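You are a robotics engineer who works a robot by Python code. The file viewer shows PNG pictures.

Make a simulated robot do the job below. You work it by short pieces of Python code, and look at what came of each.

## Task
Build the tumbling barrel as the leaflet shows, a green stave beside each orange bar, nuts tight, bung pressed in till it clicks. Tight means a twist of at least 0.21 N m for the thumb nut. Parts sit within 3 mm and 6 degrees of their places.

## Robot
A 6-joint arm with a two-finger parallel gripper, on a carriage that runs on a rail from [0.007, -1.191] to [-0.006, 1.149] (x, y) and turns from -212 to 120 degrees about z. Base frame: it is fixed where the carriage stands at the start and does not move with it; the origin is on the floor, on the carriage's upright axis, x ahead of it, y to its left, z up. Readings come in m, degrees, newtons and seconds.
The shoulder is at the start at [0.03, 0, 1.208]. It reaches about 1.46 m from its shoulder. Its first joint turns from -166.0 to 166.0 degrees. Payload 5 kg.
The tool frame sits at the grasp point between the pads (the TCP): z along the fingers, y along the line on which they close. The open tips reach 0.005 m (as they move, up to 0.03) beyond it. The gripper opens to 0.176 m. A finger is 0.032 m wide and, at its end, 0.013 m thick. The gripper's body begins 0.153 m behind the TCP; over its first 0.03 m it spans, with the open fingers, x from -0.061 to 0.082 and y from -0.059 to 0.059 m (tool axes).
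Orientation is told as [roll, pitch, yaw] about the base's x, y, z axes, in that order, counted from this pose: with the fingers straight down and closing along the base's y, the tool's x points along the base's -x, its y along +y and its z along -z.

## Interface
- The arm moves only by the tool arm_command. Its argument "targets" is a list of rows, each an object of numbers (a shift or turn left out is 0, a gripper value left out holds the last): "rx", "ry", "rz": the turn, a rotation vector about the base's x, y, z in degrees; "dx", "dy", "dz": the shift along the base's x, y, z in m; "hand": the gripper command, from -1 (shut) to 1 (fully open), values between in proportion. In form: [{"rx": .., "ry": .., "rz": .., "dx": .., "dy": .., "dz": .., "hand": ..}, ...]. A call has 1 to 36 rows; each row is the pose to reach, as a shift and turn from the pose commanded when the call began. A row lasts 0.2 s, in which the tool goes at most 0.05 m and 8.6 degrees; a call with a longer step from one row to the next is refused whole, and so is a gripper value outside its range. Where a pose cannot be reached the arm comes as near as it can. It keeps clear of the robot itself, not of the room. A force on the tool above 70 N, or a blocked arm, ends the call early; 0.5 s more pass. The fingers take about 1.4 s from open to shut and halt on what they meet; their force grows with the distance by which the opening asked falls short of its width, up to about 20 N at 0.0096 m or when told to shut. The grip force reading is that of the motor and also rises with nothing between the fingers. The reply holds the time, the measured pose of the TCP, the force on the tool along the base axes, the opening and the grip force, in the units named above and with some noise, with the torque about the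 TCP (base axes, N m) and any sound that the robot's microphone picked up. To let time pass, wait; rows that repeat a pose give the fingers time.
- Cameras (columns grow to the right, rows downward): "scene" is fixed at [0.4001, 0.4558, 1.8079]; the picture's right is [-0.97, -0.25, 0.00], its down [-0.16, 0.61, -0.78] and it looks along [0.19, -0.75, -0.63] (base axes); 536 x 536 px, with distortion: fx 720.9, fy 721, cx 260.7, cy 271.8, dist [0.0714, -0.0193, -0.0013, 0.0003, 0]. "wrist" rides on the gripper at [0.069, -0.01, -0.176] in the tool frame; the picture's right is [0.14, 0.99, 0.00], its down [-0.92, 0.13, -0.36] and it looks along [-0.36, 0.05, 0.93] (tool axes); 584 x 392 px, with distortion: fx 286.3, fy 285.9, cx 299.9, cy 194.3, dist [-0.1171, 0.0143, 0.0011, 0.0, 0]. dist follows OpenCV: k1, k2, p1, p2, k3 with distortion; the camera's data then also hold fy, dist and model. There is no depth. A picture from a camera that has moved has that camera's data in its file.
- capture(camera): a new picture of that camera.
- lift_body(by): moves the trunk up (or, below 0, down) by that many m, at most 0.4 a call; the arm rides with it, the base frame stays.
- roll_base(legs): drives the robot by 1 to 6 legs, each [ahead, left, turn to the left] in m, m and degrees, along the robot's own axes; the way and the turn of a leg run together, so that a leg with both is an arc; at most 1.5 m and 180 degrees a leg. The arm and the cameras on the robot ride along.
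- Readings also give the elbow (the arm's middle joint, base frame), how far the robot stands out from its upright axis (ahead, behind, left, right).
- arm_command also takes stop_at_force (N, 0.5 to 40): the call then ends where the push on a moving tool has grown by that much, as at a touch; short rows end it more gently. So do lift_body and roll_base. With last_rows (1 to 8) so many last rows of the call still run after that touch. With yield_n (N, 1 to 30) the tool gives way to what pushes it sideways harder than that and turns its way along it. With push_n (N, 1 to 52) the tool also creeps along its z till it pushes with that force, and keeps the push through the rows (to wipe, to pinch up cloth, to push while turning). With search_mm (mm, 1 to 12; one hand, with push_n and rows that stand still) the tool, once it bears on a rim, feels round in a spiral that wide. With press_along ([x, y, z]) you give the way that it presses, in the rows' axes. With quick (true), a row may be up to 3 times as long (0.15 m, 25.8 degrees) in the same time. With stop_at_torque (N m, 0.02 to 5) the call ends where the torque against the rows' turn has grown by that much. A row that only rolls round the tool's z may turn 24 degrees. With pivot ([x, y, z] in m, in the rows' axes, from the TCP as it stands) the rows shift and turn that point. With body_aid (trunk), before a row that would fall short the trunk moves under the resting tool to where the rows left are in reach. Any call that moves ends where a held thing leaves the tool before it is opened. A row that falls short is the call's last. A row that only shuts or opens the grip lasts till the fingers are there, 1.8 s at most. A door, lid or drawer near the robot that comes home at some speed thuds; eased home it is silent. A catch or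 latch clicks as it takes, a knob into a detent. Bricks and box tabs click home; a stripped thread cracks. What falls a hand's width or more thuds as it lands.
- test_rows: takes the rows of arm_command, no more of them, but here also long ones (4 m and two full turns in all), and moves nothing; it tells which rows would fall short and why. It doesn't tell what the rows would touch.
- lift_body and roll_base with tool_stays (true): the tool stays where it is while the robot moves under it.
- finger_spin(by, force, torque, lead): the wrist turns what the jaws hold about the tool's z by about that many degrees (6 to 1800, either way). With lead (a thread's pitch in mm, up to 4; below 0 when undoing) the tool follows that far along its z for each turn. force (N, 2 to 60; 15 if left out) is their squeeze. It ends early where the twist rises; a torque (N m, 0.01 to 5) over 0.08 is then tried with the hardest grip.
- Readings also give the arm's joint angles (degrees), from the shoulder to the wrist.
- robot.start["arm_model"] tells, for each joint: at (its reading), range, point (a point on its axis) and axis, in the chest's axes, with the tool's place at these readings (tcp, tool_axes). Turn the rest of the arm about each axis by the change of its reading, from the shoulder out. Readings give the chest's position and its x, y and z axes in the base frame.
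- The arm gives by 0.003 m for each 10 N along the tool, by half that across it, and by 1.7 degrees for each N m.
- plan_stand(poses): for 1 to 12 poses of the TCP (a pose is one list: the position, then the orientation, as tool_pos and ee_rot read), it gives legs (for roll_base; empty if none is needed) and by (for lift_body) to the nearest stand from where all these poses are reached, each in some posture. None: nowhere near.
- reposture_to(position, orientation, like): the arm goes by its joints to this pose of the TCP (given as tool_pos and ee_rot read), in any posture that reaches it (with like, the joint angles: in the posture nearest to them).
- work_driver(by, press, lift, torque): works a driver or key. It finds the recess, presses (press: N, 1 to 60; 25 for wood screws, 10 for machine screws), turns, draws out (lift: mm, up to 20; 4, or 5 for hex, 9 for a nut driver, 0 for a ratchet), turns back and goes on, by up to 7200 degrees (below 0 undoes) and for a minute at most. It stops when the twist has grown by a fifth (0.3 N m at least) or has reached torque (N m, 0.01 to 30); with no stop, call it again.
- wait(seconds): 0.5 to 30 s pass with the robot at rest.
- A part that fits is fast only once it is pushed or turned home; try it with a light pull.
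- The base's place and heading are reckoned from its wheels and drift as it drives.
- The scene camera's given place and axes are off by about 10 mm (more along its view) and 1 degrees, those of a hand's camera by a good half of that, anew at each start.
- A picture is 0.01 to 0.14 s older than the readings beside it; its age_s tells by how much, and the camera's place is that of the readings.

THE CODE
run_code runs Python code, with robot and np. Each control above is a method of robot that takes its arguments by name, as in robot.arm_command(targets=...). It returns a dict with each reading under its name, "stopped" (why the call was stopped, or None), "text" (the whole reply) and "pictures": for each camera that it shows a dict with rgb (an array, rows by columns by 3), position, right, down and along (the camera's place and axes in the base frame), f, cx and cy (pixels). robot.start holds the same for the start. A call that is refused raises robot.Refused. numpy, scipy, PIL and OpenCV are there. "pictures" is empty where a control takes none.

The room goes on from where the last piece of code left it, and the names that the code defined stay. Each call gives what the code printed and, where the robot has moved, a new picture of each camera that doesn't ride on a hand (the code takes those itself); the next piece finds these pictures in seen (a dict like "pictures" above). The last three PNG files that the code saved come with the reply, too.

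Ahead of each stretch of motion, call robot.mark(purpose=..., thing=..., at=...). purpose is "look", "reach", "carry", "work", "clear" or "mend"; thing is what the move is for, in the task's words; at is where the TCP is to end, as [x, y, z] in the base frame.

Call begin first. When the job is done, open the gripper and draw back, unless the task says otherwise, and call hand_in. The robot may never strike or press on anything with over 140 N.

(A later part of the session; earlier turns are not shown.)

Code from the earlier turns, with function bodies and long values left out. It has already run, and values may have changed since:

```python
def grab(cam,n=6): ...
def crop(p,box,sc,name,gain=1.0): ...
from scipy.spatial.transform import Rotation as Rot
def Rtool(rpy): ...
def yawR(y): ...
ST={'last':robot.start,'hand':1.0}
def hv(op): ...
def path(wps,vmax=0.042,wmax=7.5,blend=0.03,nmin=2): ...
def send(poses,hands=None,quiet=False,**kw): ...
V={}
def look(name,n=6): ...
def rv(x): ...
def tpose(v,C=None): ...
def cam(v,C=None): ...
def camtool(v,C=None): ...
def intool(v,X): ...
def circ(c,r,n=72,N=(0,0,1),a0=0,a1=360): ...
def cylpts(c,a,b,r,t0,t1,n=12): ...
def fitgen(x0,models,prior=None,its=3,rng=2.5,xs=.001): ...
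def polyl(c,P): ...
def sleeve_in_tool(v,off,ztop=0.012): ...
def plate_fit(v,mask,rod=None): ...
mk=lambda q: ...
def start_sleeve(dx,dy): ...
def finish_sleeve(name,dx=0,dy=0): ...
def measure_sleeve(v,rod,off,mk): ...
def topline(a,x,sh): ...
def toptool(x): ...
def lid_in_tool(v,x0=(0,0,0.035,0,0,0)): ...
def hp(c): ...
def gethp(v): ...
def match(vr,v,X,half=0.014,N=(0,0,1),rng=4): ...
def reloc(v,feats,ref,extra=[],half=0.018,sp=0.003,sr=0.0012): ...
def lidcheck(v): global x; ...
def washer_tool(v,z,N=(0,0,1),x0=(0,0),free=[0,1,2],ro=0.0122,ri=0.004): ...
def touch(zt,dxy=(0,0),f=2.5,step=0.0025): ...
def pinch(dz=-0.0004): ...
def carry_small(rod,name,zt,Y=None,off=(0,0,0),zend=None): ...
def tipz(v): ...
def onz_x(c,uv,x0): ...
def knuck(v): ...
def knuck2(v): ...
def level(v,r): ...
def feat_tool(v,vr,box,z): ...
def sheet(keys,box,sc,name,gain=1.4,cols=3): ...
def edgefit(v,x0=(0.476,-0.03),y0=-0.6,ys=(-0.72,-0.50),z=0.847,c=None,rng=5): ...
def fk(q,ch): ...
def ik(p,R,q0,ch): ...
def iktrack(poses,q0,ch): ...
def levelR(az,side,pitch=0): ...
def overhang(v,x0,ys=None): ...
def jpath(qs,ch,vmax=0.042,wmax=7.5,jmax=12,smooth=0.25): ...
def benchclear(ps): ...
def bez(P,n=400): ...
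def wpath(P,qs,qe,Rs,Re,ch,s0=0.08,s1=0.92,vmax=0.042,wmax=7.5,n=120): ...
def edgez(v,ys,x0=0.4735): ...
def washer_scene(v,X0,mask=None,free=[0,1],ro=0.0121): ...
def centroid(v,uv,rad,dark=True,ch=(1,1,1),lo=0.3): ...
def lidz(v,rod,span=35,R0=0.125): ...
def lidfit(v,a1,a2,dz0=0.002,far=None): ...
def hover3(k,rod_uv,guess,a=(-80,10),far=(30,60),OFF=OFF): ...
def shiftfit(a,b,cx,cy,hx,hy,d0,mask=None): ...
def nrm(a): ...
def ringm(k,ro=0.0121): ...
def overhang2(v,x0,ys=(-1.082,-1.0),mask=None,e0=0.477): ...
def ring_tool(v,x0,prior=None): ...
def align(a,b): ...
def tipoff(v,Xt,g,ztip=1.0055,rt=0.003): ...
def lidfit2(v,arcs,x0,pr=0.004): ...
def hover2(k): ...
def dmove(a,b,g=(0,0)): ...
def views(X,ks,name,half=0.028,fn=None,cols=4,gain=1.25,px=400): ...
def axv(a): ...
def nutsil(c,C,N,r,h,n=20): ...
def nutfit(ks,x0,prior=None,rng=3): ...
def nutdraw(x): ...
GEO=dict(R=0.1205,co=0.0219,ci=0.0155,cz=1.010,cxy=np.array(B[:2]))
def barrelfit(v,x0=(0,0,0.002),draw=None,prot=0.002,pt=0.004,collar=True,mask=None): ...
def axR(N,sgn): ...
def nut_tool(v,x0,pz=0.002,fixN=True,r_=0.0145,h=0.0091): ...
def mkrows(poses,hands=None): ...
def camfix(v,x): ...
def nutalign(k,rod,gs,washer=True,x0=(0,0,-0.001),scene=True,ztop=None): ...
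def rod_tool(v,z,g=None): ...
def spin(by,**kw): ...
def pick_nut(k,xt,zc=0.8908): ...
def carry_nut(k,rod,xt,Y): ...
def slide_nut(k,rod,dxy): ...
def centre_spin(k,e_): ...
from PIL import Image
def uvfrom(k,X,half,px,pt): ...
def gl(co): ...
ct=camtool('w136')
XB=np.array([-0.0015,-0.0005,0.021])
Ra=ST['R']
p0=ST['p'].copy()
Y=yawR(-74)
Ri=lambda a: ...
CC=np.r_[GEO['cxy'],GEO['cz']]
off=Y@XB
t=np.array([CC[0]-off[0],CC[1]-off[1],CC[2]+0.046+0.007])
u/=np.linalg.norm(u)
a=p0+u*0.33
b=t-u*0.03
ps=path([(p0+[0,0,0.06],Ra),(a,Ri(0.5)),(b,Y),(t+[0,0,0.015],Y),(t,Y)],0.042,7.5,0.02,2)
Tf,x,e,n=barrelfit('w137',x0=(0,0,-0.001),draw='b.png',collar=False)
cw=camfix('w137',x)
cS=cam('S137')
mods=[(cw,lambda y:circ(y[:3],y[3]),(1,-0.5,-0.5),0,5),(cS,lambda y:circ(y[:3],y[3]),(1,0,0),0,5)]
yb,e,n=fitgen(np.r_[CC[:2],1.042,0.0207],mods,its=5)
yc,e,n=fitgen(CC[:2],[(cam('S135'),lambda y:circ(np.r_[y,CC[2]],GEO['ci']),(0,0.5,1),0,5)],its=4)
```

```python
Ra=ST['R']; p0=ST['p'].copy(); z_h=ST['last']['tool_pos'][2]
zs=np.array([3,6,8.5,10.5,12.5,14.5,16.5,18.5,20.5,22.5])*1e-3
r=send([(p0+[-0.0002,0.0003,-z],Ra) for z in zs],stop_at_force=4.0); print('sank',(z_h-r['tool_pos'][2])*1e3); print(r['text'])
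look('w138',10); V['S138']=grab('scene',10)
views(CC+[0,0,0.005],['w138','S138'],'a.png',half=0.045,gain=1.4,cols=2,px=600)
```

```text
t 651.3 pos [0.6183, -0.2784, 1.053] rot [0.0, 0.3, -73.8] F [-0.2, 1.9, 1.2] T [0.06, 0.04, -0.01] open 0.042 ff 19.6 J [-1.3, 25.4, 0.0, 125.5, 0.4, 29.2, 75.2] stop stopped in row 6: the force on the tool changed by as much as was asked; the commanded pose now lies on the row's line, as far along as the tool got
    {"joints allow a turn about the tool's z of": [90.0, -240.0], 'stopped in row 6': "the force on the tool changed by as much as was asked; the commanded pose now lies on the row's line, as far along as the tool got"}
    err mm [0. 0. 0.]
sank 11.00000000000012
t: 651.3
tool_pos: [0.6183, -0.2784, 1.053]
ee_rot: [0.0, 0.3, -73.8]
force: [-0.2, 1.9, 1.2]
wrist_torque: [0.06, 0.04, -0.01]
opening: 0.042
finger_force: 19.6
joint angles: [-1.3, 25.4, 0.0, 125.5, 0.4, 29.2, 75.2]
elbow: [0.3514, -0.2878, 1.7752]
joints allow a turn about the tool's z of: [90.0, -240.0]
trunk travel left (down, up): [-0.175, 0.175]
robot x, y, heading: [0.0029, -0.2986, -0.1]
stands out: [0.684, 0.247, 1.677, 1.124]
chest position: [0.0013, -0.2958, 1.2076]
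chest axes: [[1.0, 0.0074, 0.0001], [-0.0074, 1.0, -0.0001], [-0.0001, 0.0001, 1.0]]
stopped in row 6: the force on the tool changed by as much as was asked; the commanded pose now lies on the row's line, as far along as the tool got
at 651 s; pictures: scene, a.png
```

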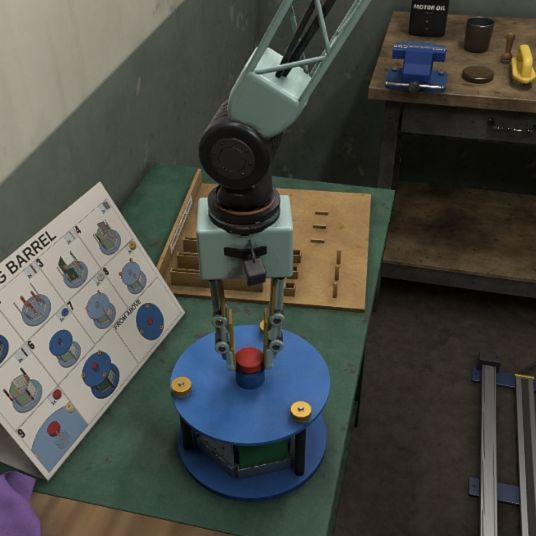

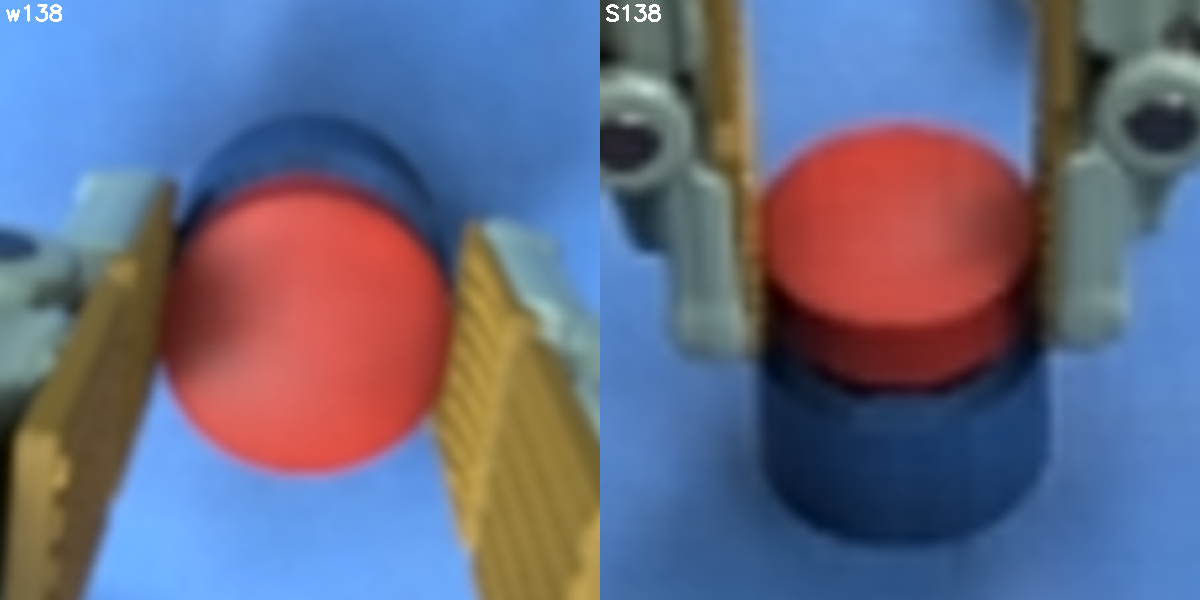

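```python
robot.mark(purpose='work',thing='bung',at=[ST['p'][0],ST['p'][1],1.044])
Ra=ST['R']; p0=ST['p'].copy()
r=send([(p0,Ra)]*6,push_n=30,search_mm=2); print(r['text'])
look('w139',10); V['S139']=grab('scene',10)
views(CC+[0,0,0.005],['w139','S139'],'a.png',half=0.045,gain=1.4,cols=2,px=600)
```

```text
t 654.0 pos [0.6176, -0.2764, 1.0462] rot [0.1, -0.3, -73.9] F [-3.1, -2.0, -1.9] T [-0.34, -0.09, -0.01] open 0.042 ff 19.3 J [-1.7, 25.9, 0.0, 126.2, -0.8, 27.7, 76.7] stop stopped in row 6: it sank and bears again, or is held from two sides; the commanded pose is now the measured one
    {'mean force': [-1.42, 2.22, 9.07], "joints allow a turn about the tool's z of": [90.0, -250.0], 'the tool went since the first touch': [-0.0004, 0.0015, -0.008], 'heard': 'snap', 'stopped in row 6': 'it sank and bears again, or is held from two sides; the commanded pose is now the measured one'}
    err mm [0. 0. 0.]
t: 654.0
tool_pos: [0.6176, -0.2764, 1.0462]
ee_rot: [0.1, -0.3, -73.9]
force: [-3.1, -2.0, -1.9]
mean force: [-1.42, 2.22, 9.07]
wrist_torque: [-0.34, -0.09, -0.01]
opening: 0.042
finger_force: 19.3
joint angles: [-1.7, 25.9, 0.0, 126.2, -0.8, 27.7, 76.7]
elbow: [0.3537, -0.288, 1.7727]
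joints allow a turn about the tool's z of: [90.0, -250.0]
the tool went since the first touch: [-0.0004, 0.0015, -0.008]
trunk travel left (down, up): [-0.175, 0.175]
robot x, y, heading: [0.0029, -0.2986, -0.1]
stands out: [0.683, 0.247, 1.677, 1.124]
chest position: [0.0013, -0.2956, 1.2074]
chest axes: [[1.0, 0.0075, 0.0001], [-0.0075, 1.0, -0.0003], [-0.0001, 0.0003, 1.0]]
heard: snap
stopped in row 6: it sank and bears again, or is held from two sides; the commanded pose is now the measured one
at 654 s; pictures: scene, a.png
```

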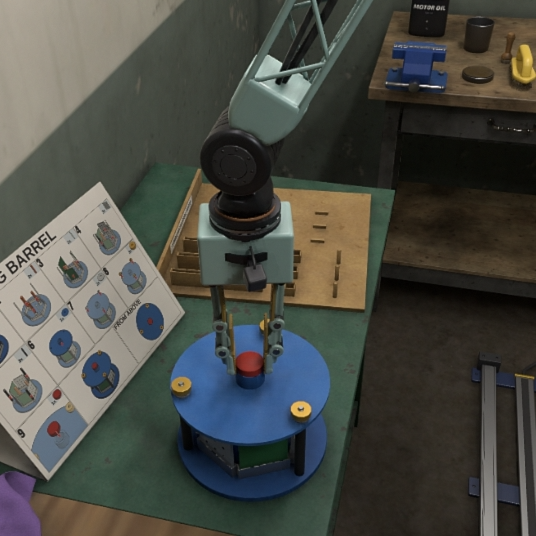

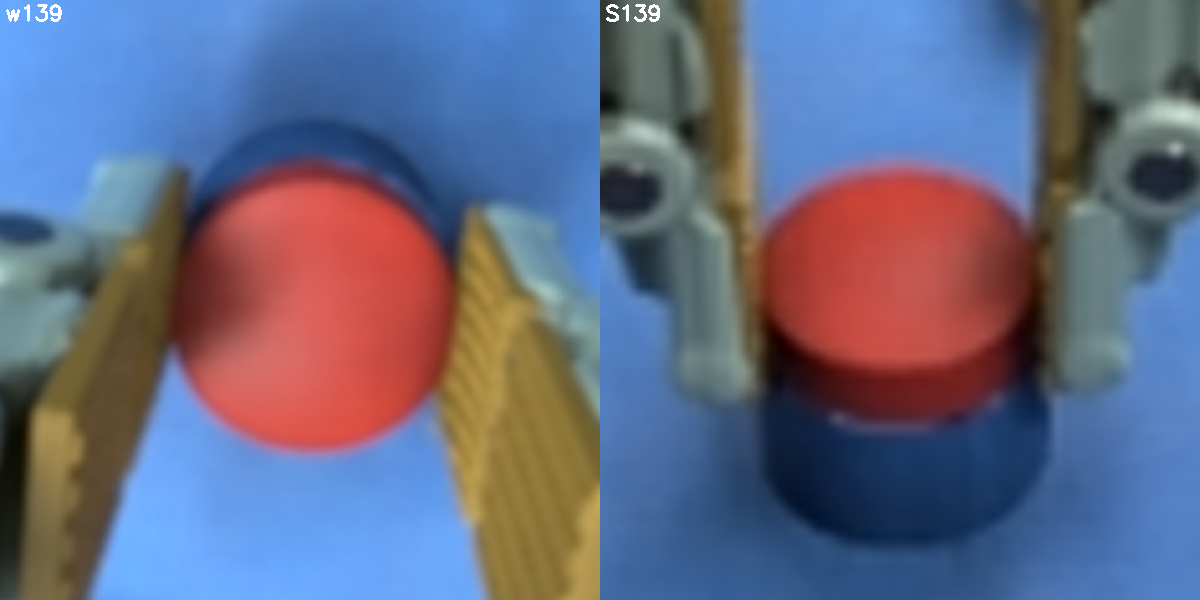

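```python
Ra=Rtool(ST['last']['ee_rot']); ST['R']=Ra; p0=ST['p'].copy()
robot.mark(purpose='work',thing='bung',at=(p0+[0,0,0.002]).tolist())
r=send([(p0+[0,0,z*1e-3],Ra) for z in (0.7,1.4,2.1,2.8,3.5,4.2,5)],stop_at_force=4.0); print(r['text'])
look('w140',10); V['S140']=grab('scene',10)
views(CC+[0,0,0.005],['S138','S139','S140'],'a.png',half=0.04,gain=1.4,cols=3,px=520)
for k in ('S138','S139','S140'):
    y_,e,n=fitgen(np.r_[CC[:2],1.024 if k!='S138' else 1.030],[(cam(k),lambda y:circ(y[:3],0.0209),(1,0,0),0,5)],prior=lambda y:(y[:2]-[0.6182,-0.2797])*1e4,its=5); print(k,y_,e,n)
```

```text
t 655.3 pos [0.6176, -0.2765, 1.0462] rot [0.1, -0.3, -73.9] F [-3.7, -1.0, 0.4] T [0.01, 0.04, -0.02] open 0.042 ff 19.7 J [-1.7, 25.9, 0.0, 126.1, -0.6, 27.7, 76.6] stop stopped in row 4: the force on the tool changed by as much as was asked; the commanded pose now lies on the row's line, as far along as the tool got
    {"joints allow a turn about the tool's z of": [90.0, -250.0], 'stopped in row 4': "the force on the tool changed by as much as was asked; the commanded pose now lies on the row's line, as far along as the tool got"}
    err mm [0. 0. 0.]
t: 655.3
tool_pos: [0.6176, -0.2765, 1.0462]
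ee_rot: [0.1, -0.3, -73.9]
force: [-3.7, -1.0, 0.4]
wrist_torque: [0.01, 0.04, -0.02]
opening: 0.042
finger_force: 19.7
joint angles: [-1.7, 25.9, 0.0, 126.1, -0.6, 27.7, 76.6]
elbow: [0.3571, -0.285, 1.7729]
joints allow a turn about the tool's z of: [90.0, -250.0]
trunk travel left (down, up): [-0.175, 0.175]
robot x, y, heading: [0.0029, -0.2986, -0.1]
stands out: [0.683, 0.247, 1.677, 1.124]
chest position: [0.0012, -0.296, 1.2076]
chest axes: [[1.0, 0.0074, 0.0002], [-0.0074, 1.0, 0.0], [-0.0002, 0.0, 1.0]]
stopped in row 4: the force on the tool changed by as much as was asked; the commanded pose now lies on the row's line, as far along as the tool got
S138 [ 0.6182 -0.2797  1.0321] 0.4 [69]
S139 [ 0.6182 -0.2797  1.0231] 0.4 [71]
S140 [ 0.6182 -0.2797  1.0231] 0.4 [70]
at 655 s; pictures: scene, a.png
```

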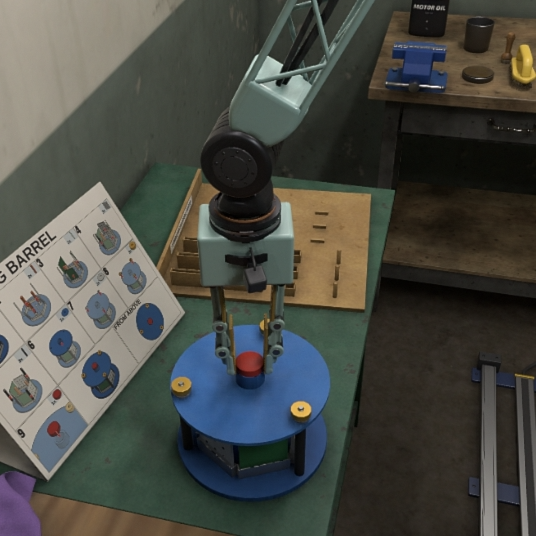

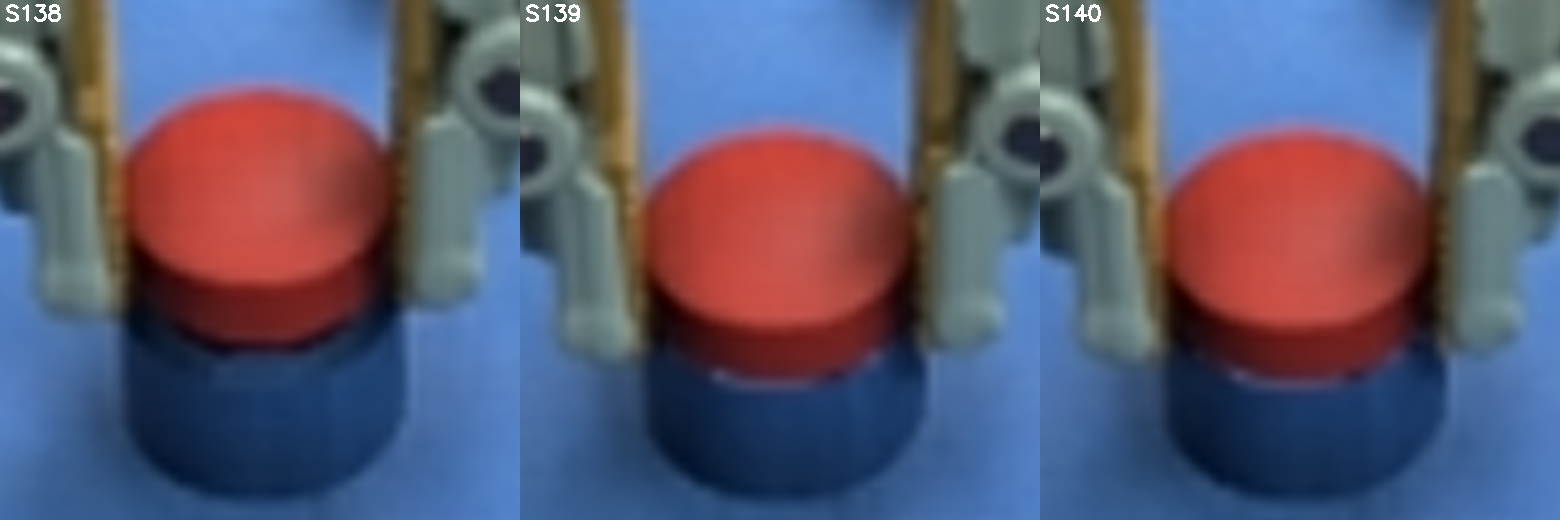

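```python
Ra=ST['R']; p0=ST['p'].copy(); tg=np.array([0.57,-0.29,1.22])
robot.mark(purpose='clear',thing='bung',at=tg.tolist())
ps=[(p0,Ra)]+path([(p0+[0,0,0.06],Ra),(tg,yawR(-74))],0.042,7.5,0.02,2)
r=send(ps,[hv(0.075)]*len(ps)); print(r['text'])
look('w141',10); V['S141']=grab('scene',12)
crop(V['w141'],(0,0,584,392),2,'a.png',1.1)
crop(V['S141'],(150,300,350,510),5,'b.png',1.6)
y_,e,n=fitgen(np.r_[CC[:2],1.024],[(cam('S141'),lambda y:circ(y[:3],0.0209),(1,0,0),0,5)],prior=lambda y:(y[:2]-[0.6182,-0.2797])*1e4,its=5); print(y_,e,n)
```

```text
t 657.6 pos [0.5711, -0.2879, 1.2197] rot [0.6, 0.1, -74.0] F [-0.6, 1.3, 0.3] T [-0.03, -0.04, -0.03] open 0.0747 ff 0.0 J [-0.3, 10.2, 0.0, 122.5, 0.2, 46.7, 74.5] stop None
    {"joints allow a turn about the tool's z of": [90.0, -240.0]}
    err mm [ 1.1  2.1 -0.3]
t: 657.6
tool_pos: [0.5711, -0.2879, 1.2197]
ee_rot: [0.6, 0.1, -74.0]
force: [-0.6, 1.3, 0.3]
wrist_torque: [-0.03, -0.04, -0.03]
opening: 0.0747
finger_force: 0.0
joint angles: [-0.3, 10.2, 0.0, 122.5, 0.2, 46.7, 74.5]
elbow: [0.1927, -0.2929, 1.8401]
joints allow a turn about the tool's z of: [90.0, -240.0]
trunk travel left (down, up): [-0.175, 0.175]
robot x, y, heading: [0.0029, -0.2986, -0.1]
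stands out: [0.635, 0.247, 1.677, 1.124]
chest position: [0.0014, -0.2959, 1.2076]
chest axes: [[1.0, 0.0074, 0.0], [-0.0074, 1.0, 0.0], [0.0, 0.0, 1.0]]
[ 0.6182 -0.2797  1.0228] 0.3 [72]
at 658 s; pictures: scene, a.png, b.png
```

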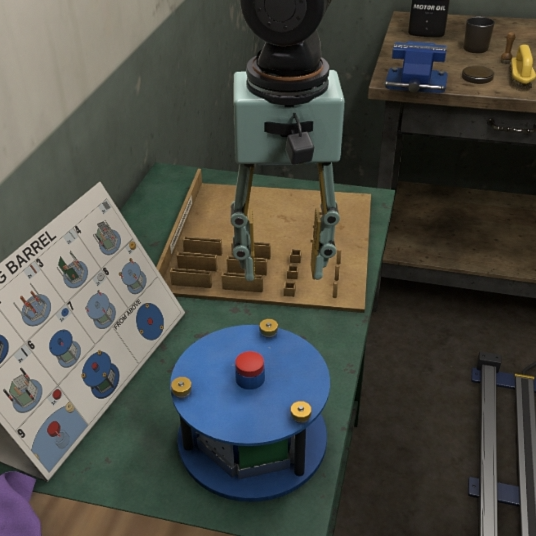

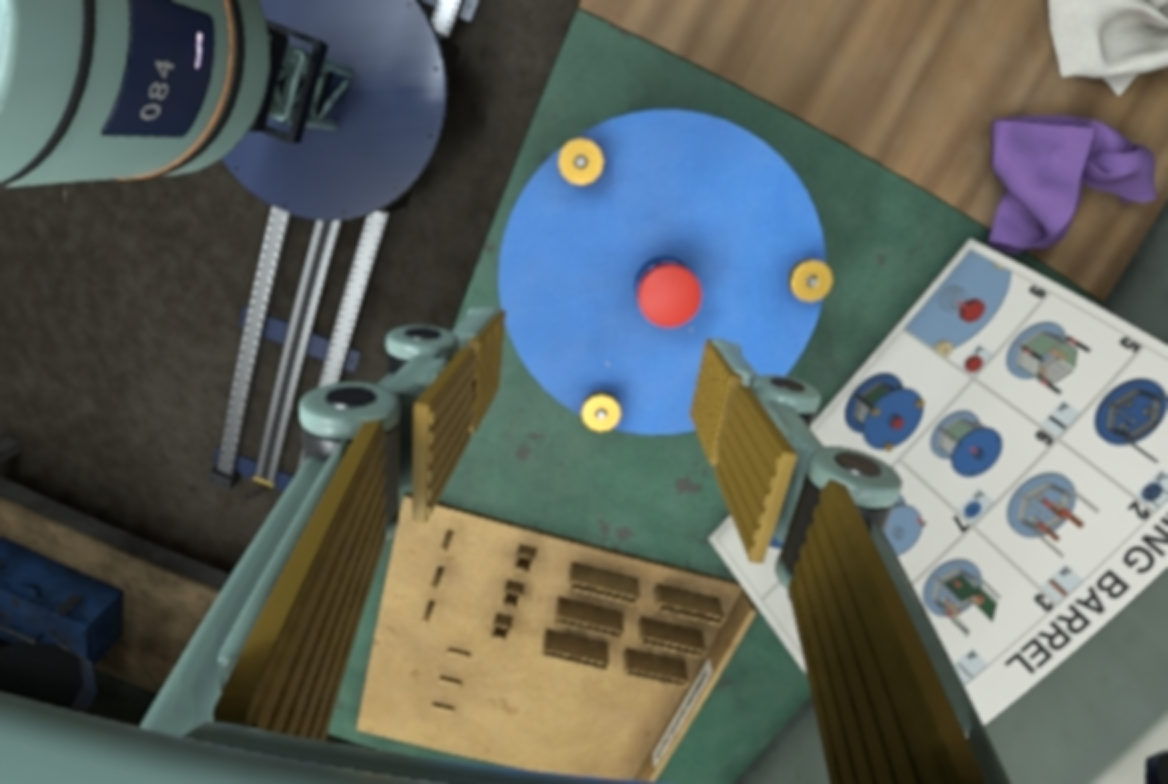

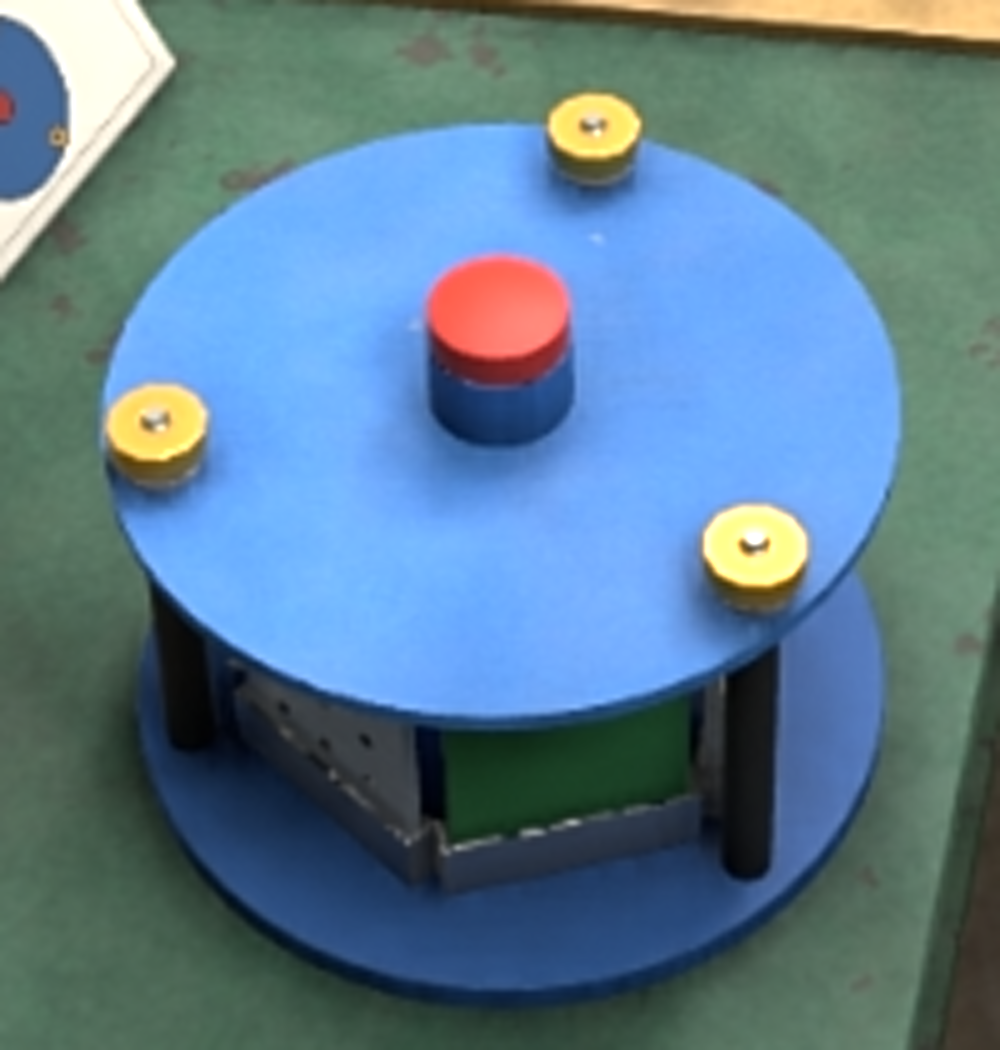

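```python
a_=V['S0']['f32']; b_=V['S141']['f32']; d_=np.abs(a_-b_).max(2)
Image.fromarray(np.clip(np.hstack([a_*1.3,b_*1.3,np.repeat(d_[...,None]*4,3,2)]),0,255).astype(np.uint8)).save('a.png')
```

```text
at 658 s; pictures: a.png
```

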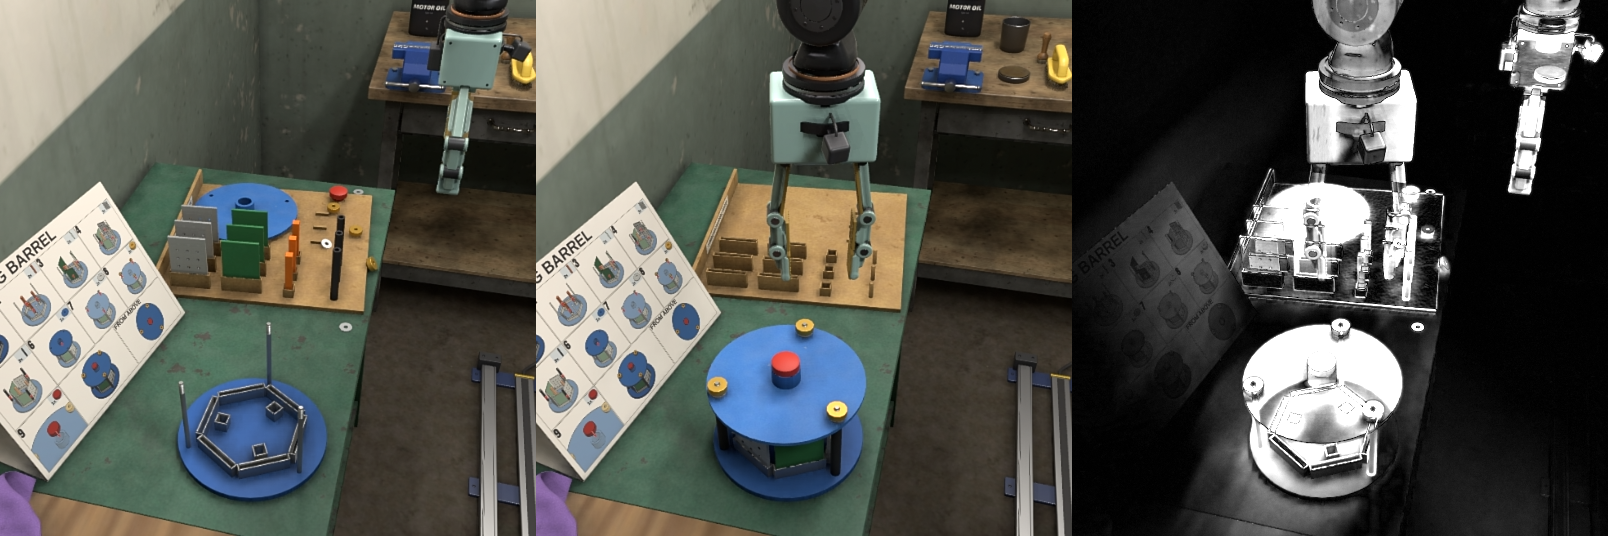

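Request:
hand_in()

```text
Handed in.
```

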